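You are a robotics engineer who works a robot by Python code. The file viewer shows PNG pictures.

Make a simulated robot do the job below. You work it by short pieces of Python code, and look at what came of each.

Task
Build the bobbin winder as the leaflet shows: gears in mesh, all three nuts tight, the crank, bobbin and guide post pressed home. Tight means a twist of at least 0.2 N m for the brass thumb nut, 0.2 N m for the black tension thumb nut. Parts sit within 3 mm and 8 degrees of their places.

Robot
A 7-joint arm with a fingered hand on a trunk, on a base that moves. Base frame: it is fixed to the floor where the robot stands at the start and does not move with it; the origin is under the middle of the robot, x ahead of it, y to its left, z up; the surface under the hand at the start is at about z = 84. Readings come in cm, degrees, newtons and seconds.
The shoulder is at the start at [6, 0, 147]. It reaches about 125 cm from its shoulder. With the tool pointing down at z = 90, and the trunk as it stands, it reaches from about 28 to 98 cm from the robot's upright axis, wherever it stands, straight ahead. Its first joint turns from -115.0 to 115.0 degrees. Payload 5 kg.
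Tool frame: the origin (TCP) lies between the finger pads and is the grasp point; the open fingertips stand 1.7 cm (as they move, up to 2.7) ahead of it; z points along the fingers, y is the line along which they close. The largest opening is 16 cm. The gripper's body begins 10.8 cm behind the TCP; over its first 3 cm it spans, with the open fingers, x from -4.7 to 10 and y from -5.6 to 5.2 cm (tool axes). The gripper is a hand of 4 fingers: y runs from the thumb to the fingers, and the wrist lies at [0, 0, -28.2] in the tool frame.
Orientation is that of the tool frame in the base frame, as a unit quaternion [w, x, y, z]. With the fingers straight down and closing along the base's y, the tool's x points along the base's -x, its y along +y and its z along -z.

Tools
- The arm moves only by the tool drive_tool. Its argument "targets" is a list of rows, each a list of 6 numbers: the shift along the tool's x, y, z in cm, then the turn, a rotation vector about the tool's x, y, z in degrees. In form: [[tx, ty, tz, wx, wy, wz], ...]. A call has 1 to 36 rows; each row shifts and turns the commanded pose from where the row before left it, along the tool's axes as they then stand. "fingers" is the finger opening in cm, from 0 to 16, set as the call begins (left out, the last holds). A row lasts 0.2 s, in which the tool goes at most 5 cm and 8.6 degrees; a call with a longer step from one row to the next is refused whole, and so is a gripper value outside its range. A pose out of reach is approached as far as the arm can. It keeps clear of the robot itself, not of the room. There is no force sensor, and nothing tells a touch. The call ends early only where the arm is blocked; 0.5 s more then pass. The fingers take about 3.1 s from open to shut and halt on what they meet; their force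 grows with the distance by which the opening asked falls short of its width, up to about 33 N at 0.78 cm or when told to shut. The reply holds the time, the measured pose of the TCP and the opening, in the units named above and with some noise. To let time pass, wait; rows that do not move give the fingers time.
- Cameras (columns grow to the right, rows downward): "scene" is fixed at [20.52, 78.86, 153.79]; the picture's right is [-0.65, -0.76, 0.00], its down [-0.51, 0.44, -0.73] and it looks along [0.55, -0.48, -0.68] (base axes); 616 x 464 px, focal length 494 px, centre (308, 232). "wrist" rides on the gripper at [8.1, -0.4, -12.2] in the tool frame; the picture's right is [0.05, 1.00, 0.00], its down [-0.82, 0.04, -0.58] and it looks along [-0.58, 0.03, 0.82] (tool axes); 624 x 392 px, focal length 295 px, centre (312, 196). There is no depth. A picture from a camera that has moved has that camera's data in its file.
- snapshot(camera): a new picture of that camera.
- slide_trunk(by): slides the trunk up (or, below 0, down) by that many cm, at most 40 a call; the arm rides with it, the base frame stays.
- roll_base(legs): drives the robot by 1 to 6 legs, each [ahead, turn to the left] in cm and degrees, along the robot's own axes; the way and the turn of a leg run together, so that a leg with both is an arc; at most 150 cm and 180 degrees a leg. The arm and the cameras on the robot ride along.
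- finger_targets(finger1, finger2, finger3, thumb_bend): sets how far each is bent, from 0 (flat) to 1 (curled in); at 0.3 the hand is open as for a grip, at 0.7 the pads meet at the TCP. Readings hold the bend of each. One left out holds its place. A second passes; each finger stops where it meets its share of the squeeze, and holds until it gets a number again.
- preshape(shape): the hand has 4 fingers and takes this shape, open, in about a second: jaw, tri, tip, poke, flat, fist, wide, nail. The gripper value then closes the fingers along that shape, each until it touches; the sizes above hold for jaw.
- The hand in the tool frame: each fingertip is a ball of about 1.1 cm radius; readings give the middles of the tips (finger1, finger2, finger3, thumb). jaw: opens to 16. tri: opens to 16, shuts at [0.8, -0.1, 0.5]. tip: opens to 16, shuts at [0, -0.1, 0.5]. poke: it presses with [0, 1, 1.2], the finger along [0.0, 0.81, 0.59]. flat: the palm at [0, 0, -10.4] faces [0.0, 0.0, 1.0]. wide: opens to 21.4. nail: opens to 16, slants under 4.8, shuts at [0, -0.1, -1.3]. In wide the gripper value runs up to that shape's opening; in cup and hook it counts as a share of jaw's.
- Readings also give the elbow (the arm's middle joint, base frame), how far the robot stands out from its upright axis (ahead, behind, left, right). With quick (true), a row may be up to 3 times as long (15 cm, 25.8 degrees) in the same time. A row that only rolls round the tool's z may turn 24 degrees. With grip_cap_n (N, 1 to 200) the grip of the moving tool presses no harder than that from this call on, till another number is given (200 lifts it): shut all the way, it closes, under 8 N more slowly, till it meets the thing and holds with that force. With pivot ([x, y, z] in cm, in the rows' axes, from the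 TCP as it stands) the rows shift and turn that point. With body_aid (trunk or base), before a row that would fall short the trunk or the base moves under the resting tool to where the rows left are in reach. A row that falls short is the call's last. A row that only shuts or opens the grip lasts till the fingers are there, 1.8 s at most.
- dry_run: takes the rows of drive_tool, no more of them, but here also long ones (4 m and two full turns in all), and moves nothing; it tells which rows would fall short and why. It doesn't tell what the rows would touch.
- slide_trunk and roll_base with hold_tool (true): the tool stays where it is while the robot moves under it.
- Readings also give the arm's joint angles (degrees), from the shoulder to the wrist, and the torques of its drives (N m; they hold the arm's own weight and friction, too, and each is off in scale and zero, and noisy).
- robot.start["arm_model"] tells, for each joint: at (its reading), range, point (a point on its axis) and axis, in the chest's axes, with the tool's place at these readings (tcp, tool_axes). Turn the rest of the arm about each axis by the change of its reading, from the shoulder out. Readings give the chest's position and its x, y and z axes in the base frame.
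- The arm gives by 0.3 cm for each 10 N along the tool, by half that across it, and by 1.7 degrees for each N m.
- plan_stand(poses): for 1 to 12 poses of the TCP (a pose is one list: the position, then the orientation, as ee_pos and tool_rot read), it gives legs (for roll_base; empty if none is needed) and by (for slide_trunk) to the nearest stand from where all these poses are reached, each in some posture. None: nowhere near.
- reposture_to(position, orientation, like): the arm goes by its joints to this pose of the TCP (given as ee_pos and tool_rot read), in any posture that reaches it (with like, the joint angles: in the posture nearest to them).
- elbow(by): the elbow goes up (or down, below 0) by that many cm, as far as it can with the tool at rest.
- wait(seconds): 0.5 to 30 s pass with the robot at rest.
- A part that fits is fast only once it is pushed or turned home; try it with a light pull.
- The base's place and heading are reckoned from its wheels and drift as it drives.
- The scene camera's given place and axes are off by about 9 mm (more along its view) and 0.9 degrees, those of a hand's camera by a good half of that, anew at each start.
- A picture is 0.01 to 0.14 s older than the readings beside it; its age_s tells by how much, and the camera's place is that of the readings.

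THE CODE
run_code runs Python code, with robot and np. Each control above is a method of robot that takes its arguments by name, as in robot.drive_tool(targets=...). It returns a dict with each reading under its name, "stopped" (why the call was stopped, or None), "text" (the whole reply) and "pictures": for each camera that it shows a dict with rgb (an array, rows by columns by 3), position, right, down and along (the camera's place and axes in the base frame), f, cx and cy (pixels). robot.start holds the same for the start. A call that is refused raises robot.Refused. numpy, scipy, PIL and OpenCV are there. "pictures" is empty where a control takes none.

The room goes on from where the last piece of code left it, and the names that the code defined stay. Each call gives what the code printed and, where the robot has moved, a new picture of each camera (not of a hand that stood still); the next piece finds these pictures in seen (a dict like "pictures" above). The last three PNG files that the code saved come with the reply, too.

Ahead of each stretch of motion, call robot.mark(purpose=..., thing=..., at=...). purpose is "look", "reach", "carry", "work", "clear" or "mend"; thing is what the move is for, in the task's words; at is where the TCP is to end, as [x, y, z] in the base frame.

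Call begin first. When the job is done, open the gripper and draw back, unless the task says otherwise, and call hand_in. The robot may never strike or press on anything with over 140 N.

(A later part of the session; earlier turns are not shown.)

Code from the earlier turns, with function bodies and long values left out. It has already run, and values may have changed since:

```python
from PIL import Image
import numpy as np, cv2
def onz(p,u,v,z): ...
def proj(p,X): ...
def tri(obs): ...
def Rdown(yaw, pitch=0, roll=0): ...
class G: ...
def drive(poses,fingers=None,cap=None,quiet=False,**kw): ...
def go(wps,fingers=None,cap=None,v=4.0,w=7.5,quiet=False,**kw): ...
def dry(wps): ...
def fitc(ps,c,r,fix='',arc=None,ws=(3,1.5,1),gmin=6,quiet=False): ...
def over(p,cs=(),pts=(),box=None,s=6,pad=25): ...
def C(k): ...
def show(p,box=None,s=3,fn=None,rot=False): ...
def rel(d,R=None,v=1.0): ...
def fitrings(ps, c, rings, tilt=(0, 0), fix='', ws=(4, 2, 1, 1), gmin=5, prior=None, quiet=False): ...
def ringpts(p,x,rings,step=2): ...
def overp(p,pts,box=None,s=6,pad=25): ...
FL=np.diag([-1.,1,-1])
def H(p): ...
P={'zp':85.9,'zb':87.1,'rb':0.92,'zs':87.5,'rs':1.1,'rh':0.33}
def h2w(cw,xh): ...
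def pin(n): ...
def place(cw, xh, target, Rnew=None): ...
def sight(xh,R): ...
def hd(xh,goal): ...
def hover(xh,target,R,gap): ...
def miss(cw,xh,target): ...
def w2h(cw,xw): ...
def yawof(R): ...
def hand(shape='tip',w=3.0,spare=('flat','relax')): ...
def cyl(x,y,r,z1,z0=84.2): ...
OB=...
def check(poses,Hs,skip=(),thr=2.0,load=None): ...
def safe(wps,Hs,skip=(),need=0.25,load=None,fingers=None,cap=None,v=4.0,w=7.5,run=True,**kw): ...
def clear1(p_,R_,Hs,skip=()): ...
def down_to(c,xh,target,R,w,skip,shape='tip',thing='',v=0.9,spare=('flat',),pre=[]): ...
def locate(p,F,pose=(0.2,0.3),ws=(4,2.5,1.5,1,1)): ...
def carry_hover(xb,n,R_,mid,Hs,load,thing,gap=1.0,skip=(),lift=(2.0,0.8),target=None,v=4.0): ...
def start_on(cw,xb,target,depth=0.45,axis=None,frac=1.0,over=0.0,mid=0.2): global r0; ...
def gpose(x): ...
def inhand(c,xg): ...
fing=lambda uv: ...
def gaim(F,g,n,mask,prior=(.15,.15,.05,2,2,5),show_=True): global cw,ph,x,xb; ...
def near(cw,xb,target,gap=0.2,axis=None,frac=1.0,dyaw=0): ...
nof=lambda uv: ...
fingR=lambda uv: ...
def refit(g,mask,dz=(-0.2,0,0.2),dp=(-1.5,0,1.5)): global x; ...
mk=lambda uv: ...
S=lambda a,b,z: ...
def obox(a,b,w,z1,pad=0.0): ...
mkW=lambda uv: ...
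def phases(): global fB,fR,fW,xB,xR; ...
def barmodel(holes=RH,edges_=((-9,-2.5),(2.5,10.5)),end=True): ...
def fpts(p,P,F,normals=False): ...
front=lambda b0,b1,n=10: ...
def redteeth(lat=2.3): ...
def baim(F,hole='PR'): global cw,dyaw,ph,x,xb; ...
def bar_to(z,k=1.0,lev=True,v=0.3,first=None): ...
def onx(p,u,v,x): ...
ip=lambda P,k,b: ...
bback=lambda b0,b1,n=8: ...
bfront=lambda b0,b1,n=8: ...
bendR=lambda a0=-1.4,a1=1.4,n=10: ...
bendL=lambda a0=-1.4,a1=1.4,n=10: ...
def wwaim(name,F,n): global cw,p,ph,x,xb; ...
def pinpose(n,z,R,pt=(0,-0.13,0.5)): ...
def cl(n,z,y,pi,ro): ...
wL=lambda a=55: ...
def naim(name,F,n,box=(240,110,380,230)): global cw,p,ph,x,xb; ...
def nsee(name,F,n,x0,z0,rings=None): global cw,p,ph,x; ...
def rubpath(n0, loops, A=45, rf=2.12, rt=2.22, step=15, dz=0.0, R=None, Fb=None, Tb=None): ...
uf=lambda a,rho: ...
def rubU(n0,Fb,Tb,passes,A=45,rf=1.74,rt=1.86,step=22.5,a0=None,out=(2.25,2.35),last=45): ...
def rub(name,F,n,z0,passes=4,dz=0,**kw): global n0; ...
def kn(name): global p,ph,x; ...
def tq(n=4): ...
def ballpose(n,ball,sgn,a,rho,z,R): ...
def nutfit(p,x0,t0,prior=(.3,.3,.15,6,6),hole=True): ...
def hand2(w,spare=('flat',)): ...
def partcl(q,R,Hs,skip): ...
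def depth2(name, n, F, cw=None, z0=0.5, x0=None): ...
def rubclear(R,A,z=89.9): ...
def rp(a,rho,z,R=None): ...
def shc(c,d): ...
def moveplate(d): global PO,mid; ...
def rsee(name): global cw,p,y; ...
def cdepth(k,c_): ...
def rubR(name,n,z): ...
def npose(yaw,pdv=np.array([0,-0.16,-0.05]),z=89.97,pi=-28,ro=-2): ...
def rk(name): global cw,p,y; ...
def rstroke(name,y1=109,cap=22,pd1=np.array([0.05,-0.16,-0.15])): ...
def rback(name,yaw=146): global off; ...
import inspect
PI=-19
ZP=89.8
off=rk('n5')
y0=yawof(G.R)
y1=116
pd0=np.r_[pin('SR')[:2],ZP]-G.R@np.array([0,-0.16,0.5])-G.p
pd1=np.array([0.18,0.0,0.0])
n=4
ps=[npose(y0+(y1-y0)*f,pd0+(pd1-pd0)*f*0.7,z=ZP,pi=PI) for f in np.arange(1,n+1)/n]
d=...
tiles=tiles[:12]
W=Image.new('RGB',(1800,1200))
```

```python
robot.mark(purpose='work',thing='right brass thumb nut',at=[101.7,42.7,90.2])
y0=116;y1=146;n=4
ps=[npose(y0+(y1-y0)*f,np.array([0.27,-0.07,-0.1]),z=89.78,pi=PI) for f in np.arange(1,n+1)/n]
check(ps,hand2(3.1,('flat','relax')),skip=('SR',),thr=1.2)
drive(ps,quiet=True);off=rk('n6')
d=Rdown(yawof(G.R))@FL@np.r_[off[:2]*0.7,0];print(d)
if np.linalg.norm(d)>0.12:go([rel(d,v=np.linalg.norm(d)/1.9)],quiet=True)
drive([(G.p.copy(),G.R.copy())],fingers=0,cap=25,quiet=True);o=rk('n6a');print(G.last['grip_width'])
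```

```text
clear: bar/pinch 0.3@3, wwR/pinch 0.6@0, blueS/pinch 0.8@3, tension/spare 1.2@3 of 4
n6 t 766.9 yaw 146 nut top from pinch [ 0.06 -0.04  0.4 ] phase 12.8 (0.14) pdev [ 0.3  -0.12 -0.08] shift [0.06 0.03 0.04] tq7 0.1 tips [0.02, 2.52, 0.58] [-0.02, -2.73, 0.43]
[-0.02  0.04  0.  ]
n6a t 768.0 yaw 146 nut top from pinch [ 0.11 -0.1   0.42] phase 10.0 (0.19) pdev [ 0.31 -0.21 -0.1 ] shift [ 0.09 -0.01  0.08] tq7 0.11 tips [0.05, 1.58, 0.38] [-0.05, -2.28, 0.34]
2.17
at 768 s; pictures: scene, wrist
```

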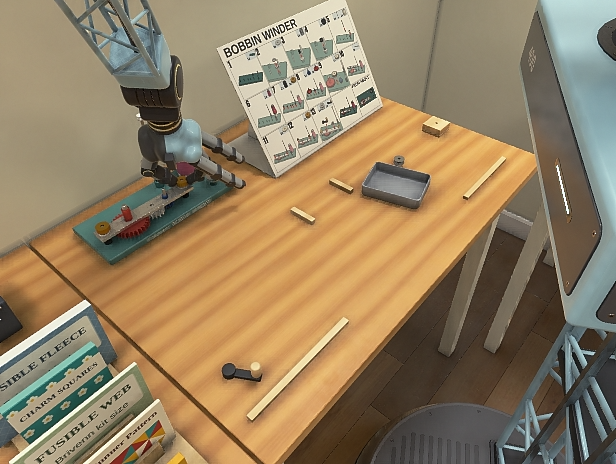

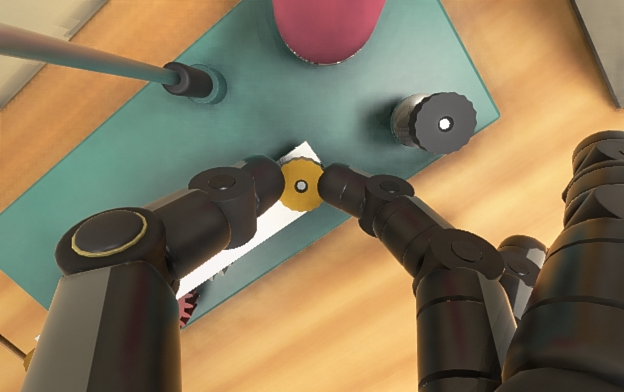

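```python
y0=yawof(G.R);y1=116;pd0=np.r_[pin('SR')[:2],89.78]-G.R@np.array([0,-0.16,0.5])-G.p;pd1=np.array([0.25,-0.05,-0.08]);print(pd0)
n=4
ps=[(G.p.copy(),G.R.copy())]+[npose(y0+(y1-y0)*f,pd0+(pd1-pd0)*f*0.7,z=89.78,pi=PI) for f in np.arange(1,n+1)/n]
drive(ps,quiet=True);o=rk('n6b');print(G.last['grip_width']);tq(4)
W=Image.new('RGB',(1800,1600))
for i,k in enumerate(['n5c','n6','n6a','n6b']):
    W.paste(show(G.views[k],box=(260,145,350,225),s=10),(900*(i%2),800*(i//2)))
W.save('b.png')
```

```text
[ 0.27 -0.07 -0.1 ]
n6b t 769.7 yaw 116 nut top from pinch [ 0.52 -0.09  0.42] phase 14.1 (0.17) pdev [ 0.39 -0.55 -0.09] shift [ 0.09 -0.06  0.07] tq7 0.24 tips [-0.03, 1.37, 0.54] [0.03, -2.17, 0.26]
1.94
[0.24, 0.27, 0.32, 0.22, 0.3] net 0.16
at 772 s; pictures: scene, wrist, b.png
```

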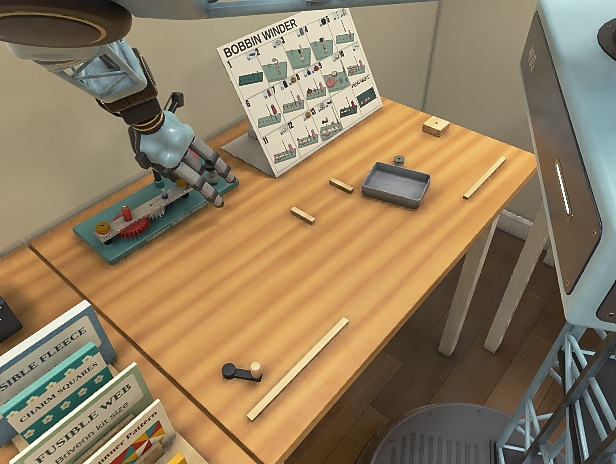

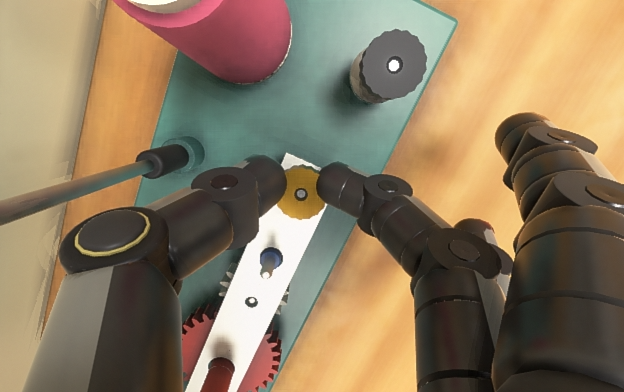

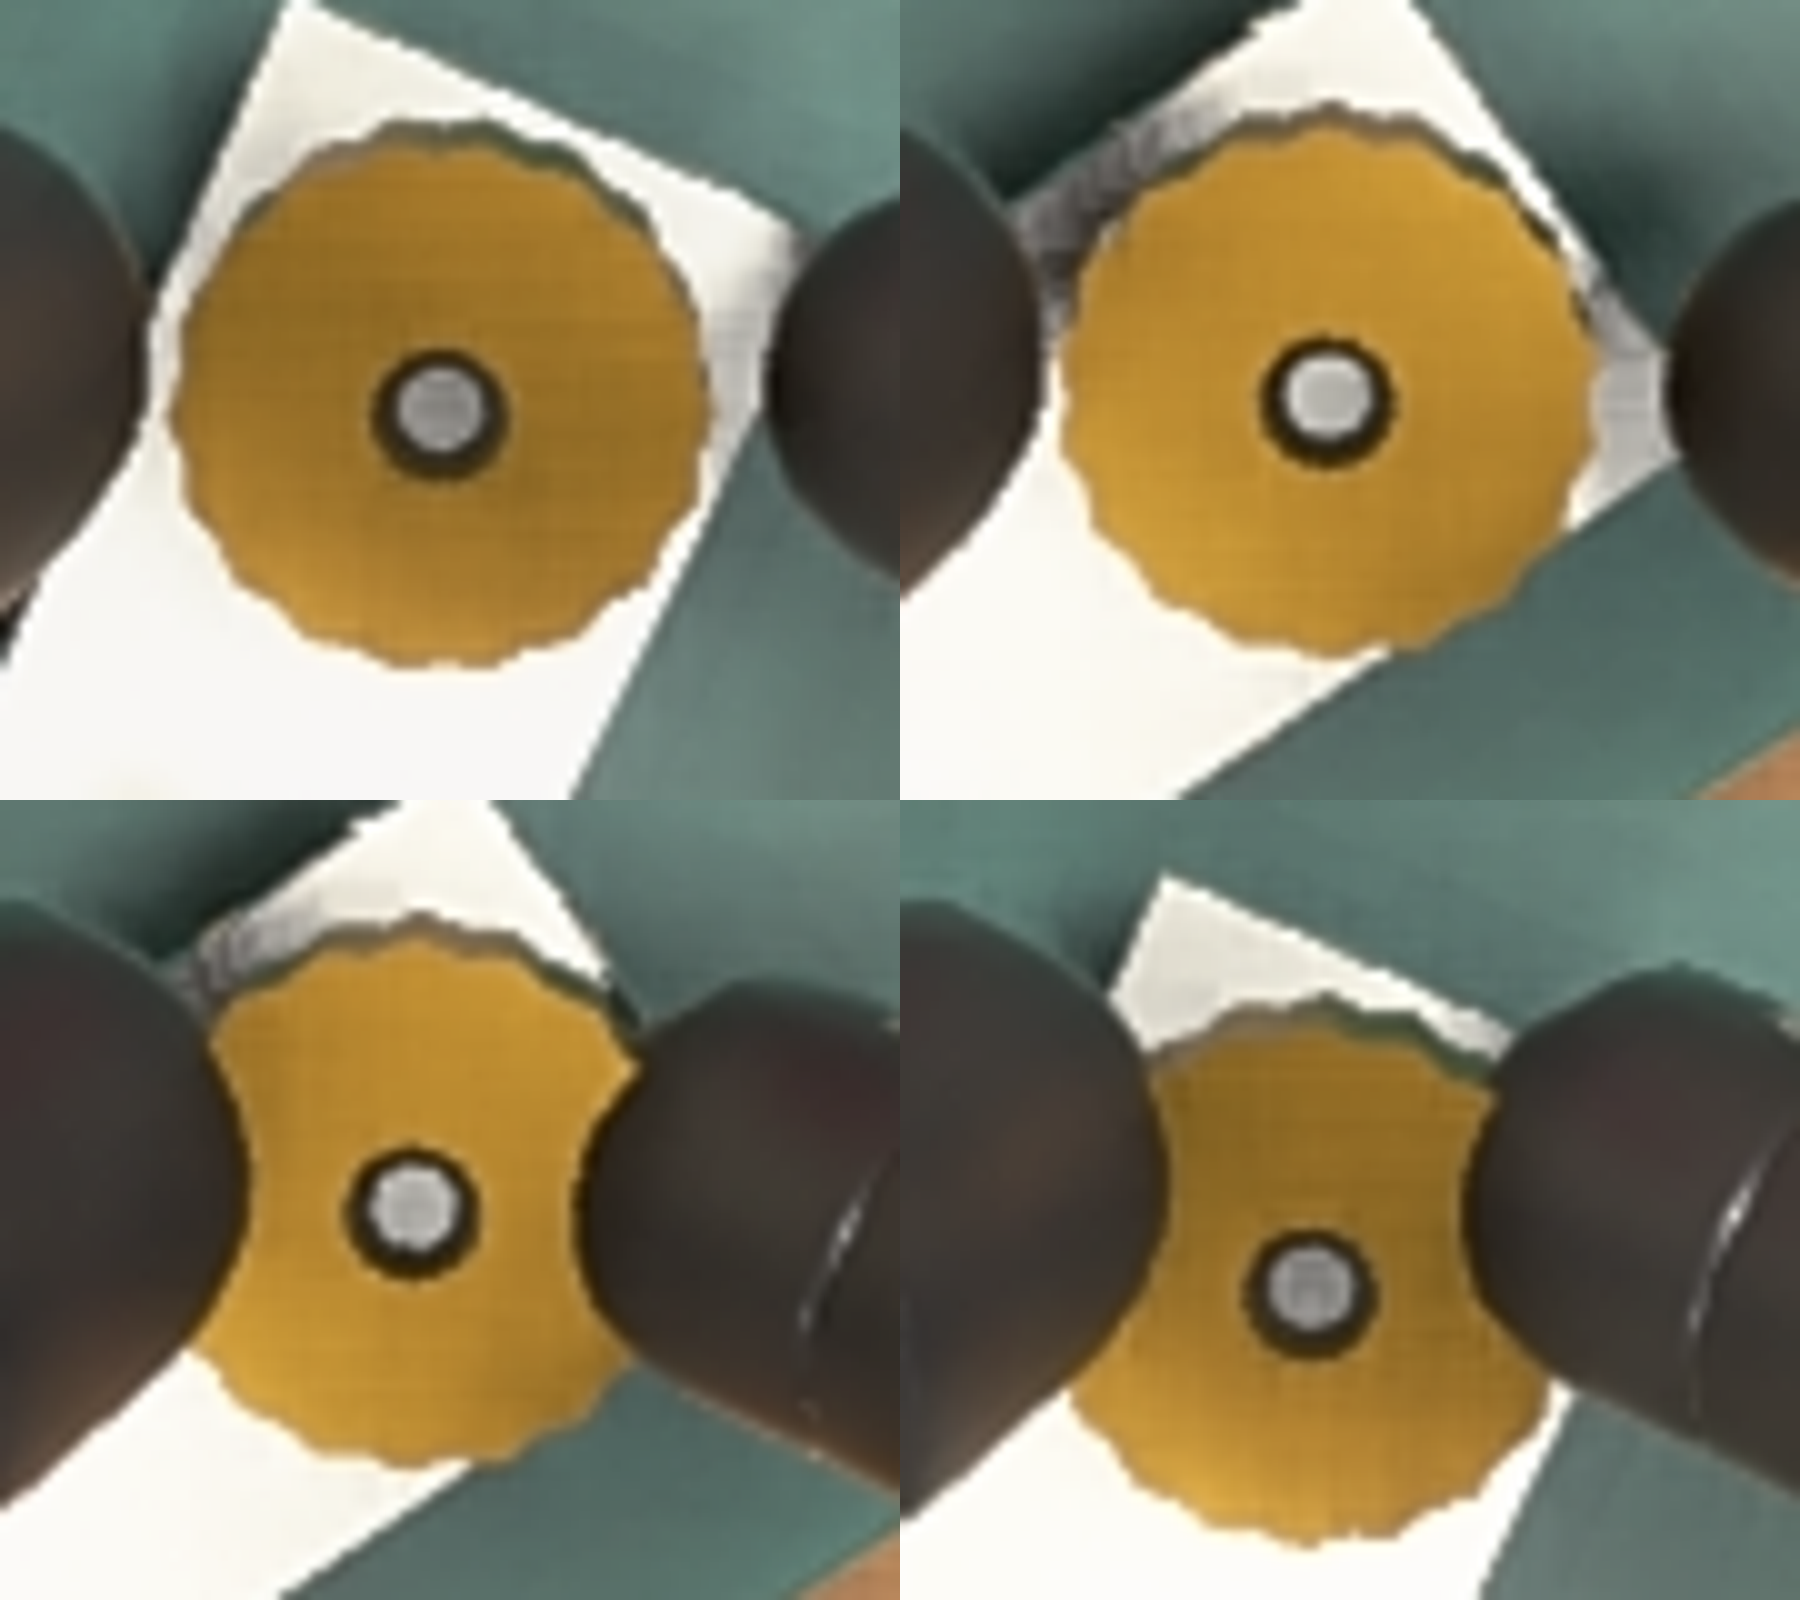

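```python
OB['nutR']=cyl(P['SRx'],P['SRy'],1.35,90.25)
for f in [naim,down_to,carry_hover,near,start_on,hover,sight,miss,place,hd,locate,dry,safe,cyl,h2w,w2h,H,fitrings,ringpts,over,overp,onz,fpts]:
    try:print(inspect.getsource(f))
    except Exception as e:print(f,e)
print(list(G.views.keys())[:40])
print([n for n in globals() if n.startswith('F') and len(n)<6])
```

```text
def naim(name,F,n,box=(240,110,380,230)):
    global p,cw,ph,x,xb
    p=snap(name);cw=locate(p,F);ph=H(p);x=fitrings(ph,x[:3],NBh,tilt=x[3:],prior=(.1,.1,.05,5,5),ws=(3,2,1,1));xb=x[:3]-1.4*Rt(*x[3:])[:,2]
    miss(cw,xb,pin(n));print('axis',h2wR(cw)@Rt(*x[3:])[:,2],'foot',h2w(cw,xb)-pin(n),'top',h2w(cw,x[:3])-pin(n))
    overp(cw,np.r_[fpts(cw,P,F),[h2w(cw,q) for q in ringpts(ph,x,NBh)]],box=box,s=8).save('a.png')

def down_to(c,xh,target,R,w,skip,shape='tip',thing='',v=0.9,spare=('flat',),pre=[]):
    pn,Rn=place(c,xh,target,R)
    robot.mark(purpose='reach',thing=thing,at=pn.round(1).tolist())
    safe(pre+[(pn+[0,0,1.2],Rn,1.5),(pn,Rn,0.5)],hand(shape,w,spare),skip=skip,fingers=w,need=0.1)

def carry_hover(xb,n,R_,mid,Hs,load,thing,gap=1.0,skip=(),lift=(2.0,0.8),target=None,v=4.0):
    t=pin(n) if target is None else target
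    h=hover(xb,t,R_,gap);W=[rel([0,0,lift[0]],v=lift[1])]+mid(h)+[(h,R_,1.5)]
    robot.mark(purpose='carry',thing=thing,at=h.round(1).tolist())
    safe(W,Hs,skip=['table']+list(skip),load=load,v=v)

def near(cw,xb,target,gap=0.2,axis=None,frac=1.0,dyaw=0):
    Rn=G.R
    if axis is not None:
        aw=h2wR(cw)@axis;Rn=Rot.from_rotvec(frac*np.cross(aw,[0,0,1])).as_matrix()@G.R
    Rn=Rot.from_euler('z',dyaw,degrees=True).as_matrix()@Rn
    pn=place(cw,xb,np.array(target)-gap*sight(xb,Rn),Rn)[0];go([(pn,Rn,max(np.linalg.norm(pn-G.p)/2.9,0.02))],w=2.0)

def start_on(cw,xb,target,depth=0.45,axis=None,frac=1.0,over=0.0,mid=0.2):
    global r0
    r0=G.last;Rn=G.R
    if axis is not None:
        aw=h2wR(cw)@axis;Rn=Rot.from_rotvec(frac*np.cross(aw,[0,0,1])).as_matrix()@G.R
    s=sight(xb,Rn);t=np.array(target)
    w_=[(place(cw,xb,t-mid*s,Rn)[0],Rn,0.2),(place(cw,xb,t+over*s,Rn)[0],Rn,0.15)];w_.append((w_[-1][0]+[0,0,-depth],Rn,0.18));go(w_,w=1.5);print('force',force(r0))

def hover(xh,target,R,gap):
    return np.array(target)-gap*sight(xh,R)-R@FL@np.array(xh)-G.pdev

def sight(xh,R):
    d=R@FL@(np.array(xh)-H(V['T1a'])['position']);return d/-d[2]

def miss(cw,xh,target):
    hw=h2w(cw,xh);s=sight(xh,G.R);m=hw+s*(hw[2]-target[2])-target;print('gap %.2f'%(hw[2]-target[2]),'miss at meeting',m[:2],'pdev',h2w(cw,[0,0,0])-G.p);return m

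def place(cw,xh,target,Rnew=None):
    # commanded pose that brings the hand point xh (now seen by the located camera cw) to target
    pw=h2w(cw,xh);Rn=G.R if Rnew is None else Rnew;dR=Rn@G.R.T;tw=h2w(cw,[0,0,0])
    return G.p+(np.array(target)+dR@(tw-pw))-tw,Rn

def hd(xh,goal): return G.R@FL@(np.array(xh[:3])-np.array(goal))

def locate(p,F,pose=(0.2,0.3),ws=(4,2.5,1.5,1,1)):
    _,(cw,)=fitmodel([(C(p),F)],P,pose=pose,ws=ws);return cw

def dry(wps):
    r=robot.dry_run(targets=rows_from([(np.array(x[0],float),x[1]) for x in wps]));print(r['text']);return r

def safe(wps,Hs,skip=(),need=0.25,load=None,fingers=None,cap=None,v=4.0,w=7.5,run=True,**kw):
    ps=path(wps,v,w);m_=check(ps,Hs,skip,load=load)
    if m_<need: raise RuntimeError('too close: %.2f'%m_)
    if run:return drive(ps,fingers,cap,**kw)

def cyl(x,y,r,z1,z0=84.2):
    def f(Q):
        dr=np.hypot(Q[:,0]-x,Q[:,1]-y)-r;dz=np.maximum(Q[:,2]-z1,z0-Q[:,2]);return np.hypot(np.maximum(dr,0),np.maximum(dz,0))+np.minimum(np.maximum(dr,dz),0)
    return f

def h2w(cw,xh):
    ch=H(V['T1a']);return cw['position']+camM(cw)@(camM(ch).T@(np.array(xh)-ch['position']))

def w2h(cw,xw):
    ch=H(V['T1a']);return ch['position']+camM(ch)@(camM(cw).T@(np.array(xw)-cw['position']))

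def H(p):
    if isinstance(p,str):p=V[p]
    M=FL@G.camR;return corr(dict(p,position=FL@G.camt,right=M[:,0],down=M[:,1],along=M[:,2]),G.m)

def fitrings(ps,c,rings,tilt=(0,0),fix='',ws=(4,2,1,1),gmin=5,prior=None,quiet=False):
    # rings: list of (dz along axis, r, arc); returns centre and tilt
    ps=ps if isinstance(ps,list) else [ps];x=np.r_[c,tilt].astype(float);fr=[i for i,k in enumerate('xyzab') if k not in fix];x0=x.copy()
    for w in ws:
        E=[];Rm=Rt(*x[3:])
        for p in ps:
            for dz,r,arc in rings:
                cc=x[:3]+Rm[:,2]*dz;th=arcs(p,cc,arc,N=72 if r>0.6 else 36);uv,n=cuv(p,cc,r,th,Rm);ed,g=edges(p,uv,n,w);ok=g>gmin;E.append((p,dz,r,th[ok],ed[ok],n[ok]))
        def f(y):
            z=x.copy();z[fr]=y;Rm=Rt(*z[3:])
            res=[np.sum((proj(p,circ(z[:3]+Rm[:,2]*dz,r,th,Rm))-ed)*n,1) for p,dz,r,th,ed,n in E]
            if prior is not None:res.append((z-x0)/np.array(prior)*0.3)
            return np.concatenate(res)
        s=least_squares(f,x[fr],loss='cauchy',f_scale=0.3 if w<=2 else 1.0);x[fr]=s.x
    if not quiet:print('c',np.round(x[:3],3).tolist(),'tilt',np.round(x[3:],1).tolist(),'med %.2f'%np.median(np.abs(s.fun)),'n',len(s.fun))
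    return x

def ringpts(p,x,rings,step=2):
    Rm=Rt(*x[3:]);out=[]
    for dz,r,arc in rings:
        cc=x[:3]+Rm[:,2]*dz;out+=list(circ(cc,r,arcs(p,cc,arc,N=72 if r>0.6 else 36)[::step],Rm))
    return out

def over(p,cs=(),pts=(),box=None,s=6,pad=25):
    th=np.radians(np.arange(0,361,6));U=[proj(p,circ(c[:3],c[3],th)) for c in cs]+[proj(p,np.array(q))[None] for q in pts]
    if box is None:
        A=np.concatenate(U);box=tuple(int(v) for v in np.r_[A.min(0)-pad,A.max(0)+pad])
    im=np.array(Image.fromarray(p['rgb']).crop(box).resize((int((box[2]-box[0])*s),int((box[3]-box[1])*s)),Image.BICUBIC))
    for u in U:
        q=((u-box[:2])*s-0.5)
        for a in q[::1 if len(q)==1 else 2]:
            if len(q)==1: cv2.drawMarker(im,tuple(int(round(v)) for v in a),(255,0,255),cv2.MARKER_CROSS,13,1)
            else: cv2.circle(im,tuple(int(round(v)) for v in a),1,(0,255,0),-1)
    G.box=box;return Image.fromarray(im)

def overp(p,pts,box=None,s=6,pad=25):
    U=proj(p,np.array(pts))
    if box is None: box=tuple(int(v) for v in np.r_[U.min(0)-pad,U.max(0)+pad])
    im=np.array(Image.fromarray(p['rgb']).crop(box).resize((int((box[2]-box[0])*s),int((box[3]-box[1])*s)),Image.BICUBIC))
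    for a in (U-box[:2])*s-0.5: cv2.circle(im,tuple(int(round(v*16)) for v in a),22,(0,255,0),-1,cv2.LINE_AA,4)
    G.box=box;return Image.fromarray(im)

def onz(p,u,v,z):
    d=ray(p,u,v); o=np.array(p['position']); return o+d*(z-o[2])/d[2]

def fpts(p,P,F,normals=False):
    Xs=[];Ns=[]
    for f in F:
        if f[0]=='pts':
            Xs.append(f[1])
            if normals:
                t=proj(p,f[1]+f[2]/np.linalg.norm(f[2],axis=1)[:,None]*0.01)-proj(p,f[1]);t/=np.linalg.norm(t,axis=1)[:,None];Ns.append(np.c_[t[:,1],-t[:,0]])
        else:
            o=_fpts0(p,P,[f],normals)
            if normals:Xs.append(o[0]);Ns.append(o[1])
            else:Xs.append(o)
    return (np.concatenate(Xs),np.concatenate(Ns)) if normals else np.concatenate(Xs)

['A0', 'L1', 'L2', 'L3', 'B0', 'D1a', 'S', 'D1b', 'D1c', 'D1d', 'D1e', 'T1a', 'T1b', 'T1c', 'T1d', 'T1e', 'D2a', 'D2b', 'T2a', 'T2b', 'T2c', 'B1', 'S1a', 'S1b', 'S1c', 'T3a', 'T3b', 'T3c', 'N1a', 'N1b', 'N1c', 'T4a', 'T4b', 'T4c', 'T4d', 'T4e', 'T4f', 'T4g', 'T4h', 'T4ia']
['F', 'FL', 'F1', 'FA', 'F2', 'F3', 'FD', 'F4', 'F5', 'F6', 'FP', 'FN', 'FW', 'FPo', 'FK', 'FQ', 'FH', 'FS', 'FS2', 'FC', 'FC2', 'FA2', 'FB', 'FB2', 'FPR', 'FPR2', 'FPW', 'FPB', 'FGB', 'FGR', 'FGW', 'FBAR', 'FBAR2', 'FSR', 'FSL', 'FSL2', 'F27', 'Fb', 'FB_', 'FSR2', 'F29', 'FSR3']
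at 772 s; pictures: none, as the robot has not moved
```

```python
W=Image.new('RGB',(1872,1176))
for i,k in enumerate(['L1','L2','L3','A0']):
    im=show(G.views[k],s=1.5);W.paste(im,(936*(i%2),588*(i//2)))
W.save('a.png')
X=np.array([79.95,-2.27,84.8]);tiles=[]
for k,p_ in G.views.items():
    try:c=C(p_)
    except Exception as e: continue
    uv=proj(c,X);d=X-c['position']
    if d@c['along']>0 and 15<uv[0]<600 and 15<uv[1]<p_['rgb'].shape[0]-15 and p_['rgb'].shape[0]!=464:
        tiles.append((d@c['along'],k,uv,np.degrees(np.arcsin(-d[2]/np.linalg.norm(d)))))
tiles.sort(key=lambda t:t[0]);W=Image.new('RGB',(1600,1200))
for i,(d,k,uv,el) in enumerate(tiles[:12]):
    print(k,round(d),uv.round(),round(el));u,v=int(uv[0]),int(uv[1]);W.paste(show(G.views[k],box=(u-25,v-25,u+25,v+25),s=8),(400*(i%4),400*(i//4)))
W.save('b.png')
```

```text
D2 19 [446. 304.] 31
D3 20 [436. 278.] 35
D4 21 [436. 278.] 35
N1b 23 [ 19. 317.] 23
N1c 23 [ 19. 317.] 23
D1 23 [422. 253.] 40
N1a 25 [ 47. 287.] 27
S1c 25 [149. 347.] 24
S1b 25 [148. 346.] 24
S1a 27 [164. 315.] 29
H1b 28 [347. 365.] 24
H1a 32 [344. 321.] 31
at 772 s; pictures: a.png, b.png
```

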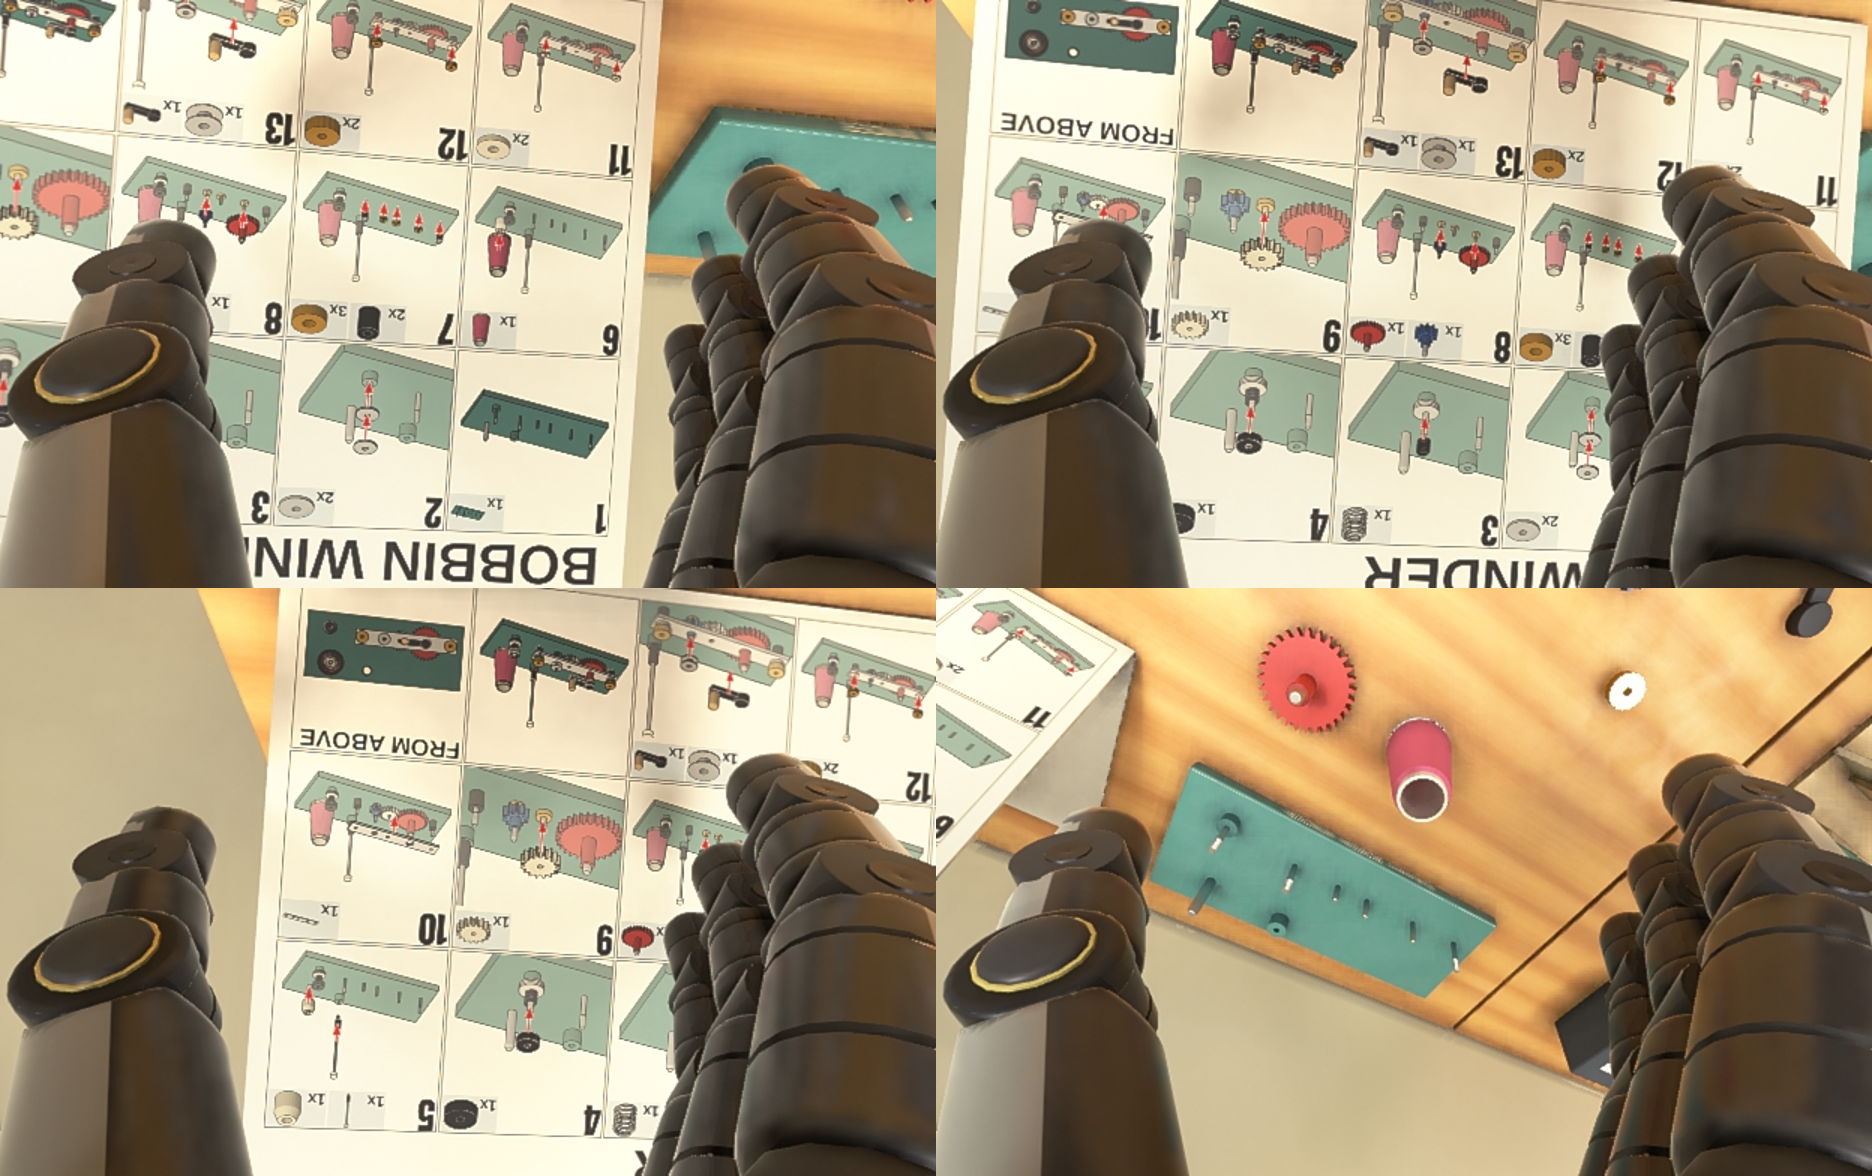

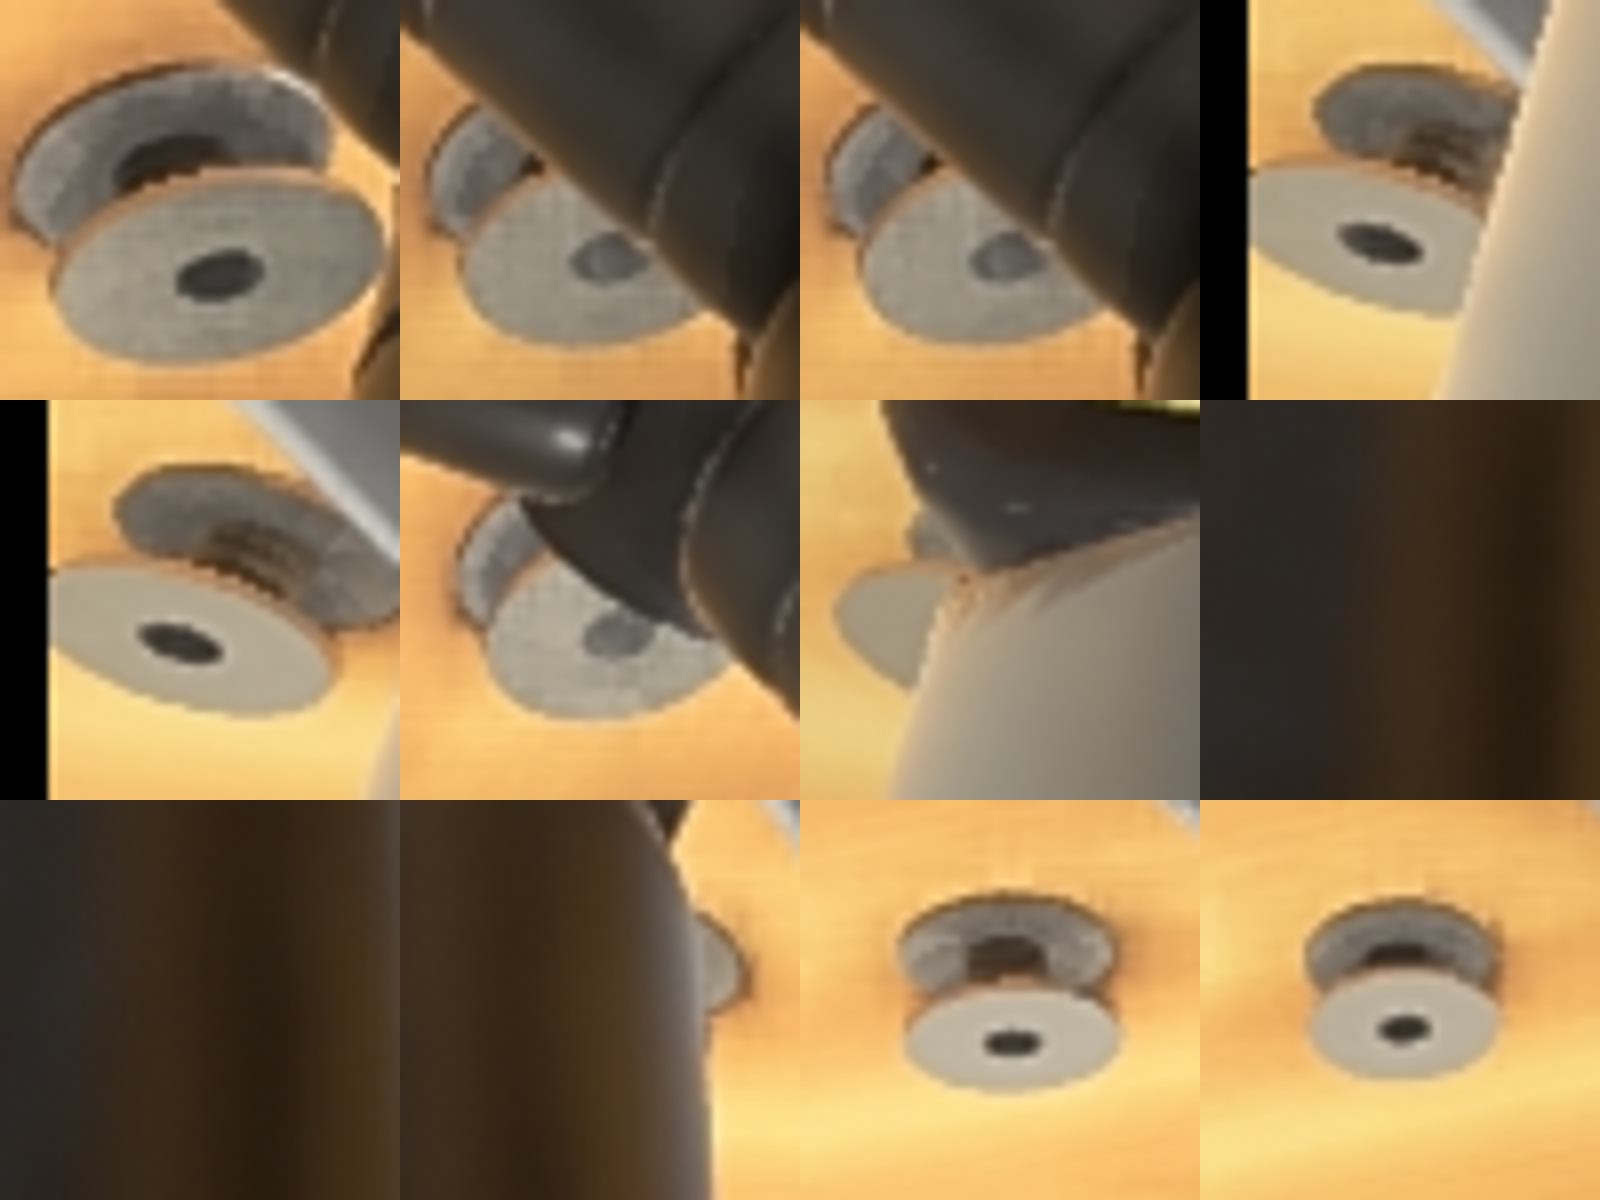

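```python
obs={'D2':(421+219/8,279+275/8),'N1b':(-6+180/8,292+243/8),'H1b':(322+212/8,340+243/8),'H1a':(319+204/8,296+228/8)}
cs={k:C(G.views[k]) for k in obs}
print(tri([(cs[k],*obs[k]) for k in obs]))
X0=tri([(cs[k],*obs[k]) for k in obs])[0]
W=Image.new('RGB',(1600,1600))
for i,k in enumerate(obs):
    c=cs[k];X=onz(c,*obs[k],85.5);print(k,X,G.views[k]['read'].get('robot x, y, heading'))
    t=fitc(c,X,1.25,fix='z',arc=None);h=fitc(c,t[:3],0.32,fix='z')
    u,v=map(int,proj(c,t[:3]-[0,0,0.6]))
    W.paste(over(c,[t,h,np.r_[t[:2],84.3,t[3]]],box=(u-33,v-33,u+33,v+33),s=12),(800*(i%2),800*(i//2)))
W.save('a.png')
```

```text
(array([79.88, -2.16, 85.3 ]), [array([ 0.7, -1.3]), array([-1.3,  0.6]), array([ 0.4, -0.2]), array([0.8, 0. ])])
D2 [80.09 -2.26 85.5 ] [24.69, 25.3, 35.5]
c [80.199, -2.418, 85.5] r 1.315 med 0.24 n 72
c [80.139, -2.331, 85.5] r 0.333 med 0.08 n 72
N1b [79.32 -1.81 85.5 ] [24.7, 25.3, 35.5]
c [79.342, -1.777, 85.5] r 1.244 med 0.22 n 38
c [79.341, -1.813, 85.5] r 0.330 med 0.06 n 72
H1b [79.45 -2.13 85.5 ] [24.7, 25.3, 35.5]
c [79.44, -2.108, 85.5] r 1.239 med 0.12 n 72
c [79.472, -2.121, 85.5] r 0.310 med 0.06 n 72
H1a [79.51 -2.18 85.5 ] [24.7, 25.3, 35.5]
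c [79.322, -2.138, 85.5] r 1.250 med 0.15 n 72
c [79.367, -2.142, 85.5] r 0.310 med 0.06 n 72
at 772 s; pictures: a.png
```

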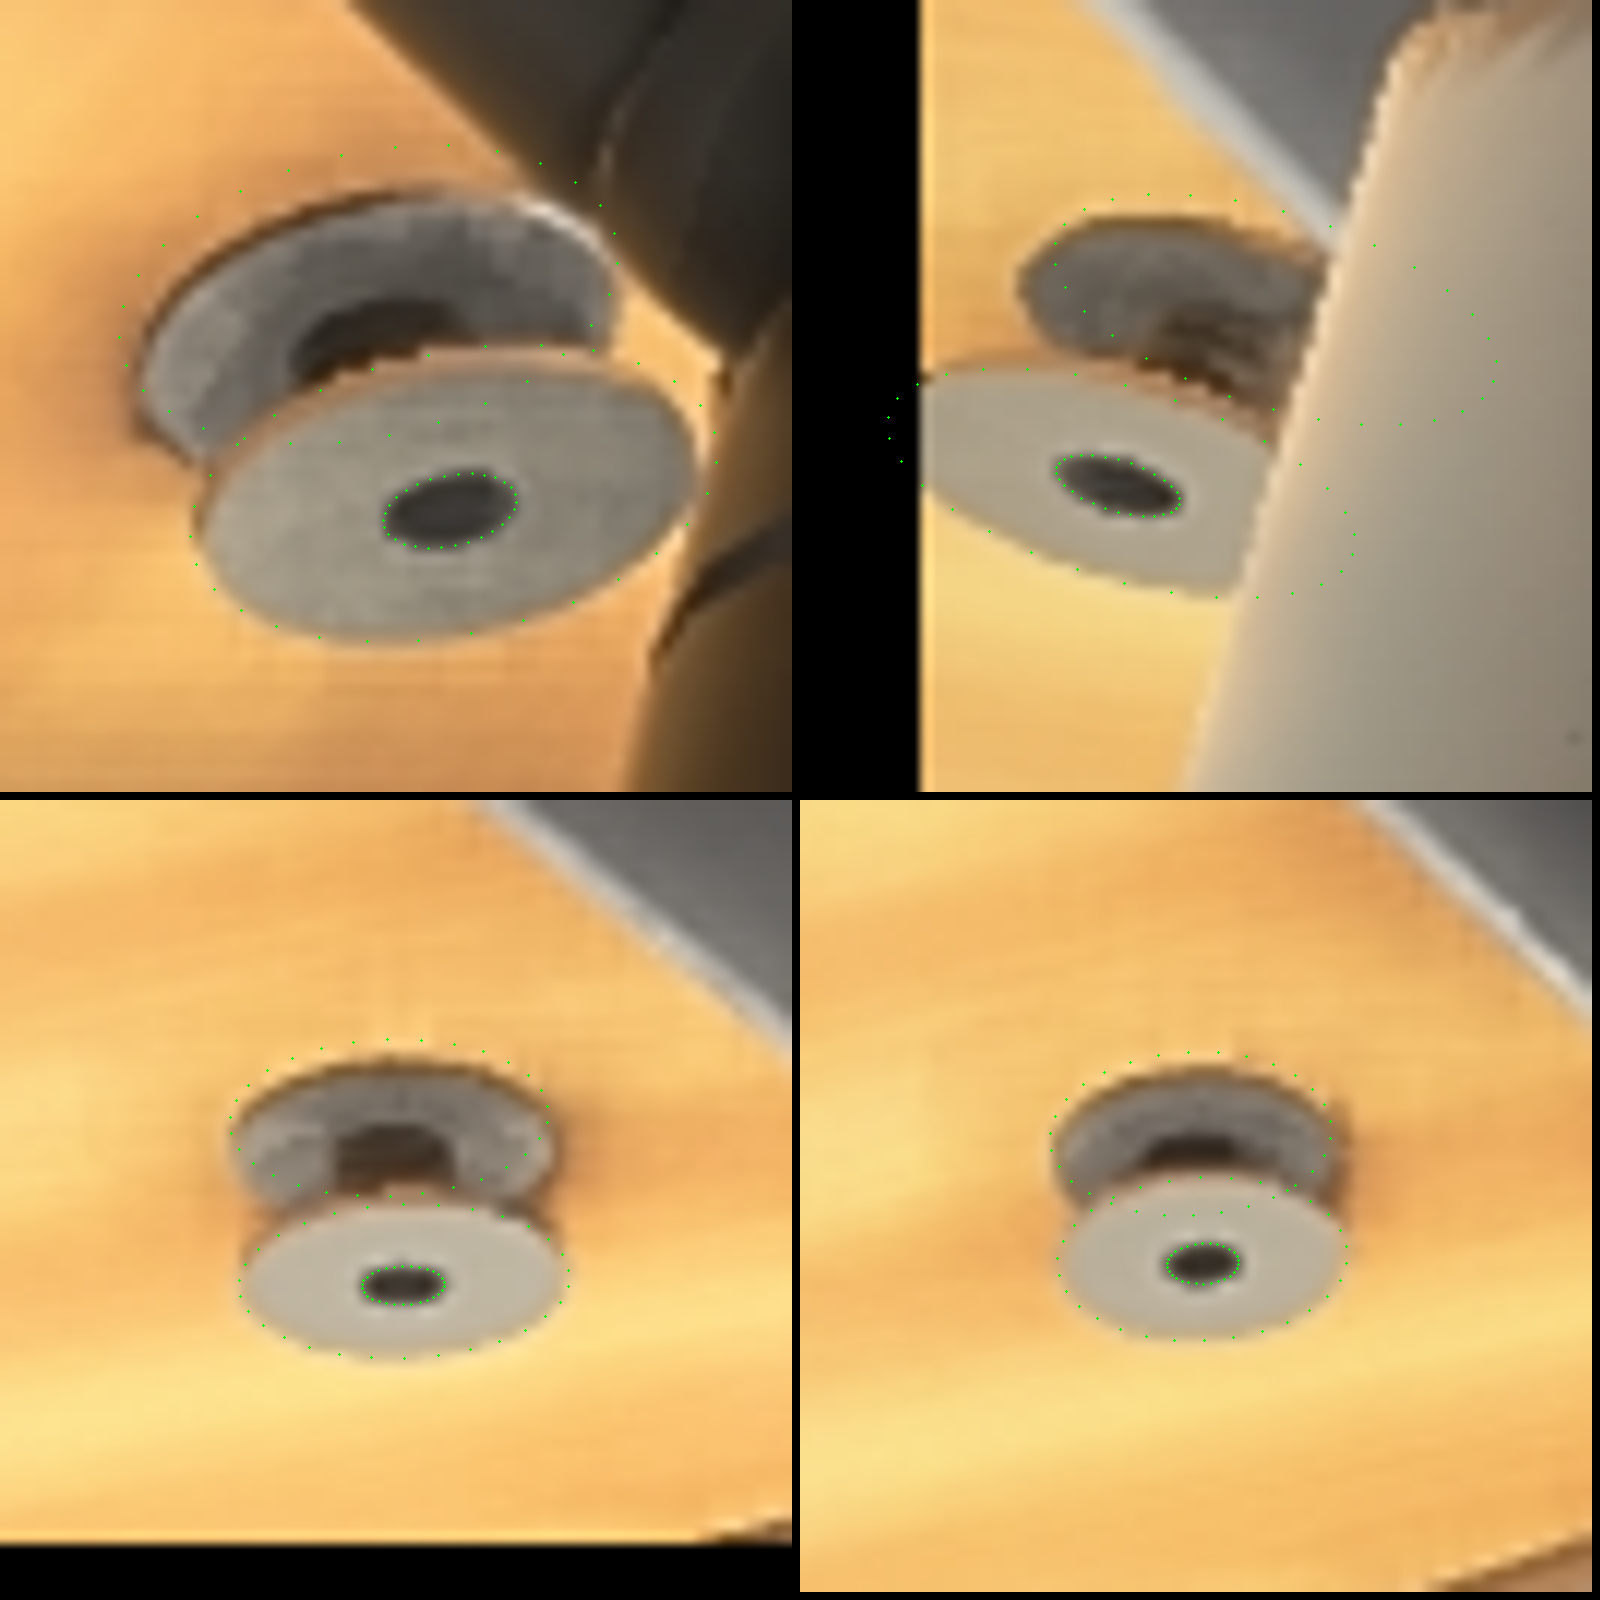

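```python
bob=np.array([79.88,-2.16,85.3]);OB['bob']=cyl(bob[0],bob[1],1.25,85.3)
Hn=hand('nail',3.6,('flat',));Hn2=hand('nail',2.4,('flat','relax'))
for y in range(90,150,6):
    R=Rdown(y);a=clear1(np.r_[bob[:2],83.9],R,Hn,('table','bob'));b=clear1(np.r_[pin('PB')[:2],88.7],R,Hn,('PB','blueS','blueH',('bar','pinch')));b2=clear1(np.r_[pin('PB')[:2],88.7],R,Hn2,('PB','blueS','blueH',('bar','pinch')))
    print(y,'%.1f %s'%a,'| %.1f %s'%b,'| %.1f %s'%b2)
for k in G.views:
    r=G.views[k].get('read',{})
    if r.get('shape')=='nail' and k[0] in 'NMW':print(k,r['ee_pos'],r['grip_width'],r['fingertips'],round(yawof(G.views[k]['cmd'][1])))
```

```text
90 -1.2 tray/spare | 0.2 post2/pinch | 0.2 post2/pinch
96 -1.0 tray/spare | 0.6 eyelet/body | 0.6 eyelet/body
102 -0.0 tray/spare | 0.4 eyelet/body | 0.4 eyelet/body
108 1.0 tray/spare | 0.3 eyelet/body | 0.3 eyelet/body
114 2.0 tray/spare | 0.3 eyelet/body | 0.3 eyelet/body
120 3.0 tray/spare | 0.5 eyelet/body | 0.5 eyelet/body
126 3.4 tray/pinch | 0.7 eyelet/body | 0.7 eyelet/body
132 2.8 tray/pinch | 0.5 eyelet/cam | 0.5 eyelet/cam
138 2.2 tray/pinch | -0.3 eyelet/cam | -0.3 eyelet/cam
144 1.5 tray/pinch | -0.9 eyelet/cam | -0.9 eyelet/cam
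W1 [53.2, 60.87, 89.41] 3.11 [[3.04, 12.39, -1.39], [0.0, 2.45, -1.17], [-3.02, 12.4, -1.45], [-0.03, -2.75, -1.45]] 97
W2 [53.39, 61.03, 84.76] 3.11 [[3.04, 12.39, -1.39], [0.0, 2.45, -1.17], [-3.02, 12.4, -1.45], [-0.03, -2.75, -1.45]] 97
W3 [53.29, 61.04, 84.96] 1.1 [[3.02, 11.4, -0.63], [-0.03, 1.42, -1.19], [-2.98, 10.88, -0.14], [-0.09, -1.96, -1.34]] 97
W4 [100.13, 54.99, 89.66] 1.02 [[3.01, 10.11, 0.22], [-0.06, 1.29, -1.29], [-2.98, 10.49, -0.04], [-0.09, -1.96, -1.34]] 97
W5 [100.17, 56.13, 88.04] 1.14 [[3.01, 10.11, 0.22], [-0.04, 1.4, -1.32], [-3.0, 10.78, -0.1], [-0.09, -1.96, -1.34]] 97
W6 [99.98, 55.96, 87.91] 0.88 [[3.01, 10.11, 0.22], [-0.03, 1.36, -1.21], [-3.0, 10.78, -0.1], [-0.02, -2.12, -1.31]] 97
W7 [100.21, 55.89, 86.11] 2.76 [[3.02, 12.28, -1.2], [0.01, 2.5, -1.04], [-3.08, 12.44, -1.53], [-0.03, -2.74, -1.27]] 97
W8 [54.26, 51.36, 87.73] 2.78 [[3.02, 12.28, -1.2], [0.01, 2.5, -1.04], [-3.08, 12.44, -1.53], [0.0, -2.65, -1.3]] 97
W9 [54.43, 51.49, 84.79] 2.78 [[3.02, 12.28, -1.2], [0.01, 2.5, -1.04], [-3.08, 12.44, -1.53], [0.0, -2.65, -1.3]] 97
W10 [54.37, 51.45, 84.71] 1.13 [[3.02, 11.08, -0.44], [-0.02, 1.39, -1.16], [-2.99, 11.41, -0.61], [0.03, -2.01, -1.46]] 97
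W11 [101.08, 49.97, 88.81] 1.06 [[2.94, 10.59, 0.09], [-0.02, 1.39, -1.16], [-2.95, 10.05, 0.13], [0.03, -2.01, -1.46]] 97
W12 [100.82, 50.49, 87.97] 0.98 [[2.94, 10.59, 0.09], [-0.02, 1.39, -1.16], [-2.95, 10.05, 0.13], [0.03, -2.01, -1.46]] 97
W13 [53.88, 56.41, 88.5] 2.73 [[2.96, 12.51, -1.57], [-0.05, 2.34, -1.12], [-3.02, 11.9, -1.04], [0.04, -2.7, -1.4]] 52
W14 [53.92, 56.48, 84.84] 2.73 [[2.96, 12.51, -1.57], [-0.05, 2.34, -1.12], [-3.02, 11.9, -1.04], [0.04, -2.7, -1.4]] 52
W15 [53.68, 56.38, 84.96] 0.95 [[2.93, 11.26, -0.47], [-0.06, 1.44, -1.26], [-2.95, 11.27, -0.47], [-0.09, -2.02, -1.36]] 52
W16 [101.23, 46.59, 88.6] 0.94 [[3.02, 9.97, 0.22], [-0.06, 1.44, -1.26], [-2.99, 9.95, 0.18], [-0.09, -2.02, -1.36]] 99
W17 [101.21, 46.98, 87.54] 0.94 [[3.02, 9.97, 0.22], [0.03, 1.27, -1.18], [-2.99, 9.95, 0.18], [-0.09, -2.02, -1.36]] 99
N1 [55.63, 41.39, 87.88] 3.22 [[2.93, 12.48, -1.5], [0.06, 2.73, -1.15], [-3.04, 12.55, -1.45], [-0.03, -2.92, -1.36]] 97
N2 [55.67, 41.17, 84.5] 3.22 [[2.93, 12.48, -1.5], [0.06, 2.73, -1.15], [-3.04, 12.55, -1.45], [-0.03, -2.92, -1.36]] 97
N3 [55.61, 41.27, 84.61] 1.42 [[2.98, 11.45, -0.56], [0.09, 1.54, -1.18], [-3.01, 11.43, -0.57], [-0.03, -2.33, -1.41]] 97
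N4 [101.5, 41.8, 90.32] 0.0 [[2.98, 10.04, 0.25], [0.01, 0.68, -1.22], [-2.99, 10.03, 0.11], [0.01, -1.34, -1.44]] 83
N5 [55.2, 46.22, 86.89] 3.03 [[2.94, 12.49, -1.37], [0.01, 2.64, -1.02], [-2.97, 12.49, -1.51], [0.09, -2.88, -1.32]] 97
N6 [54.87, 46.38, 84.97] 3.03 [[2.94, 12.49, -1.37], [0.01, 2.64, -1.02], [-2.97, 12.49, -1.51], [0.09, -2.88, -1.32]] 97
N7 [55.0, 46.46, 84.82] 3.03 [[2.94, 12.49, -1.37], [0.01, 2.64, -1.02], [-2.97, 12.49, -1.51], [0.09, -2.88, -1.32]] 97
N8 [54.93, 46.56, 84.86] 1.23 [[2.99, 11.26, -0.5], [-0.05, 1.56, -1.09], [-2.96, 11.25, -0.5], [0.07, -2.22, -1.39]] 97
N9 [55.19, 46.53, 87.24] 1.23 [[3.06, 10.16, 0.11], [-0.05, 1.56, -1.09], [-2.97, 10.1, 0.27], [0.07, -2.22, -1.39]] 97
N10 [101.76, 41.99, 90.66] 1.23 [[2.98, 9.99, 0.22], [-0.06, 1.5, -1.24], [-2.96, 9.87, 0.13], [-0.03, -2.26, -1.31]] 83
N11 [101.65, 42.44, 90.48] 1.2 [[2.98, 9.99, 0.22], [-0.06, 1.5, -1.24], [-2.96, 9.87, 0.13], [-0.03, -2.26, -1.31]] 83
N12 [101.68, 42.36, 89.7] 1.22 [[2.98, 9.99, 0.22], [-0.06, 1.5, -1.24], [-2.96, 9.87, 0.13], [-0.03, -2.26, -1.31]] 83
N13 [101.62, 42.56, 89.92] 1.14 [[2.98, 9.99, 0.22], [0.01, 1.51, -1.15], [-2.96, 9.87, 0.13], [-0.03, -2.26, -1.31]] 83
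N14 [101.68, 42.67, 89.42] 1.13 [[2.98, 9.99, 0.22], [0.01, 1.51, -1.15], [-2.96, 9.87, 0.13], [-0.03, -2.26, -1.31]] 83
N15 [101.68, 42.67, 88.67] 1.85 [[3.04, 12.37, -1.35], [0.0, 1.98, -1.05], [-2.97, 12.21, -1.34], [0.07, -2.22, -1.37]] 83
N16 [57.93, 41.56, 86.66] 2.87 [[3.04, 12.37, -1.35], [0.0, 2.71, -1.04], [-2.99, 12.21, -1.2], [-0.03, -2.78, -1.4]] -174
N17 [57.74, 41.31, 84.17] 2.87 [[3.04, 12.37, -1.35], [0.0, 2.71, -1.04], [-2.99, 12.21, -1.2], [-0.03, -2.78, -1.4]] -174
N18 [57.74, 41.31, 84.16] 0.21 [[2.99, 12.09, -1.1], [0.04, 0.8, -1.3], [-2.94, 12.01, -0.97], [-0.01, -1.59, -1.52]] -174
N19 [57.74, 41.31, 84.17] 3.09 [[3.01, 12.4, -1.37], [0.0, 2.61, -1.19], [-3.04, 12.51, -1.49], [-0.07, -2.88, -1.37]] -174
N20 [58.11, 41.45, 84.13] 3.14 [[3.01, 12.4, -1.37], [0.0, 2.61, -1.19], [-3.04, 12.51, -1.49], [-0.09, -2.76, -1.45]] -174
N21 [58.02, 42.45, 83.93] 3.16 [[3.01, 12.4, -1.37], [0.0, 2.61, -1.19], [-3.04, 12.51, -1.49], [0.04, -2.69, -1.42]] -174
N22 [58.0, 42.48, 83.93] 2.13 [[3.01, 12.4, -1.37], [-0.05, 1.88, -1.17], [-3.04, 12.51, -1.49], [0.05, -2.37, -1.4]] -174
N23 [58.3, 42.49, 86.24] 1.23 [[3.0, 10.05, 0.22], [0.04, 1.55, -1.1], [-3.02, 10.05, 0.25], [0.01, -2.14, -1.32]] -174
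N24 [99.74, 60.55, 90.57] 1.22 [[3.0, 10.05, 0.22], [0.04, 1.46, -1.14], [-3.02, 10.05, 0.25], [0.01, -2.14, -1.32]] 105
N25 [99.62, 61.02, 89.89] 1.22 [[3.0, 10.05, 0.22], [0.04, 1.46, -1.14], [-3.02, 10.05, 0.25], [0.01, -2.14, -1.32]] 105
N26 [99.53, 61.13, 89.29] 1.11 [[3.0, 10.05, 0.22], [0.04, 1.46, -1.14], [-3.02, 10.05, 0.25], [-0.05, -2.25, -1.41]] 105
N27 [99.56, 61.23, 88.65] 2.11 [[2.98, 12.38, -1.43], [-0.02, 2.1, -1.15], [-3.0, 12.41, -1.39], [-0.03, -2.48, -1.29]] 105
at 772 s; pictures: none, as the robot has not moved
```

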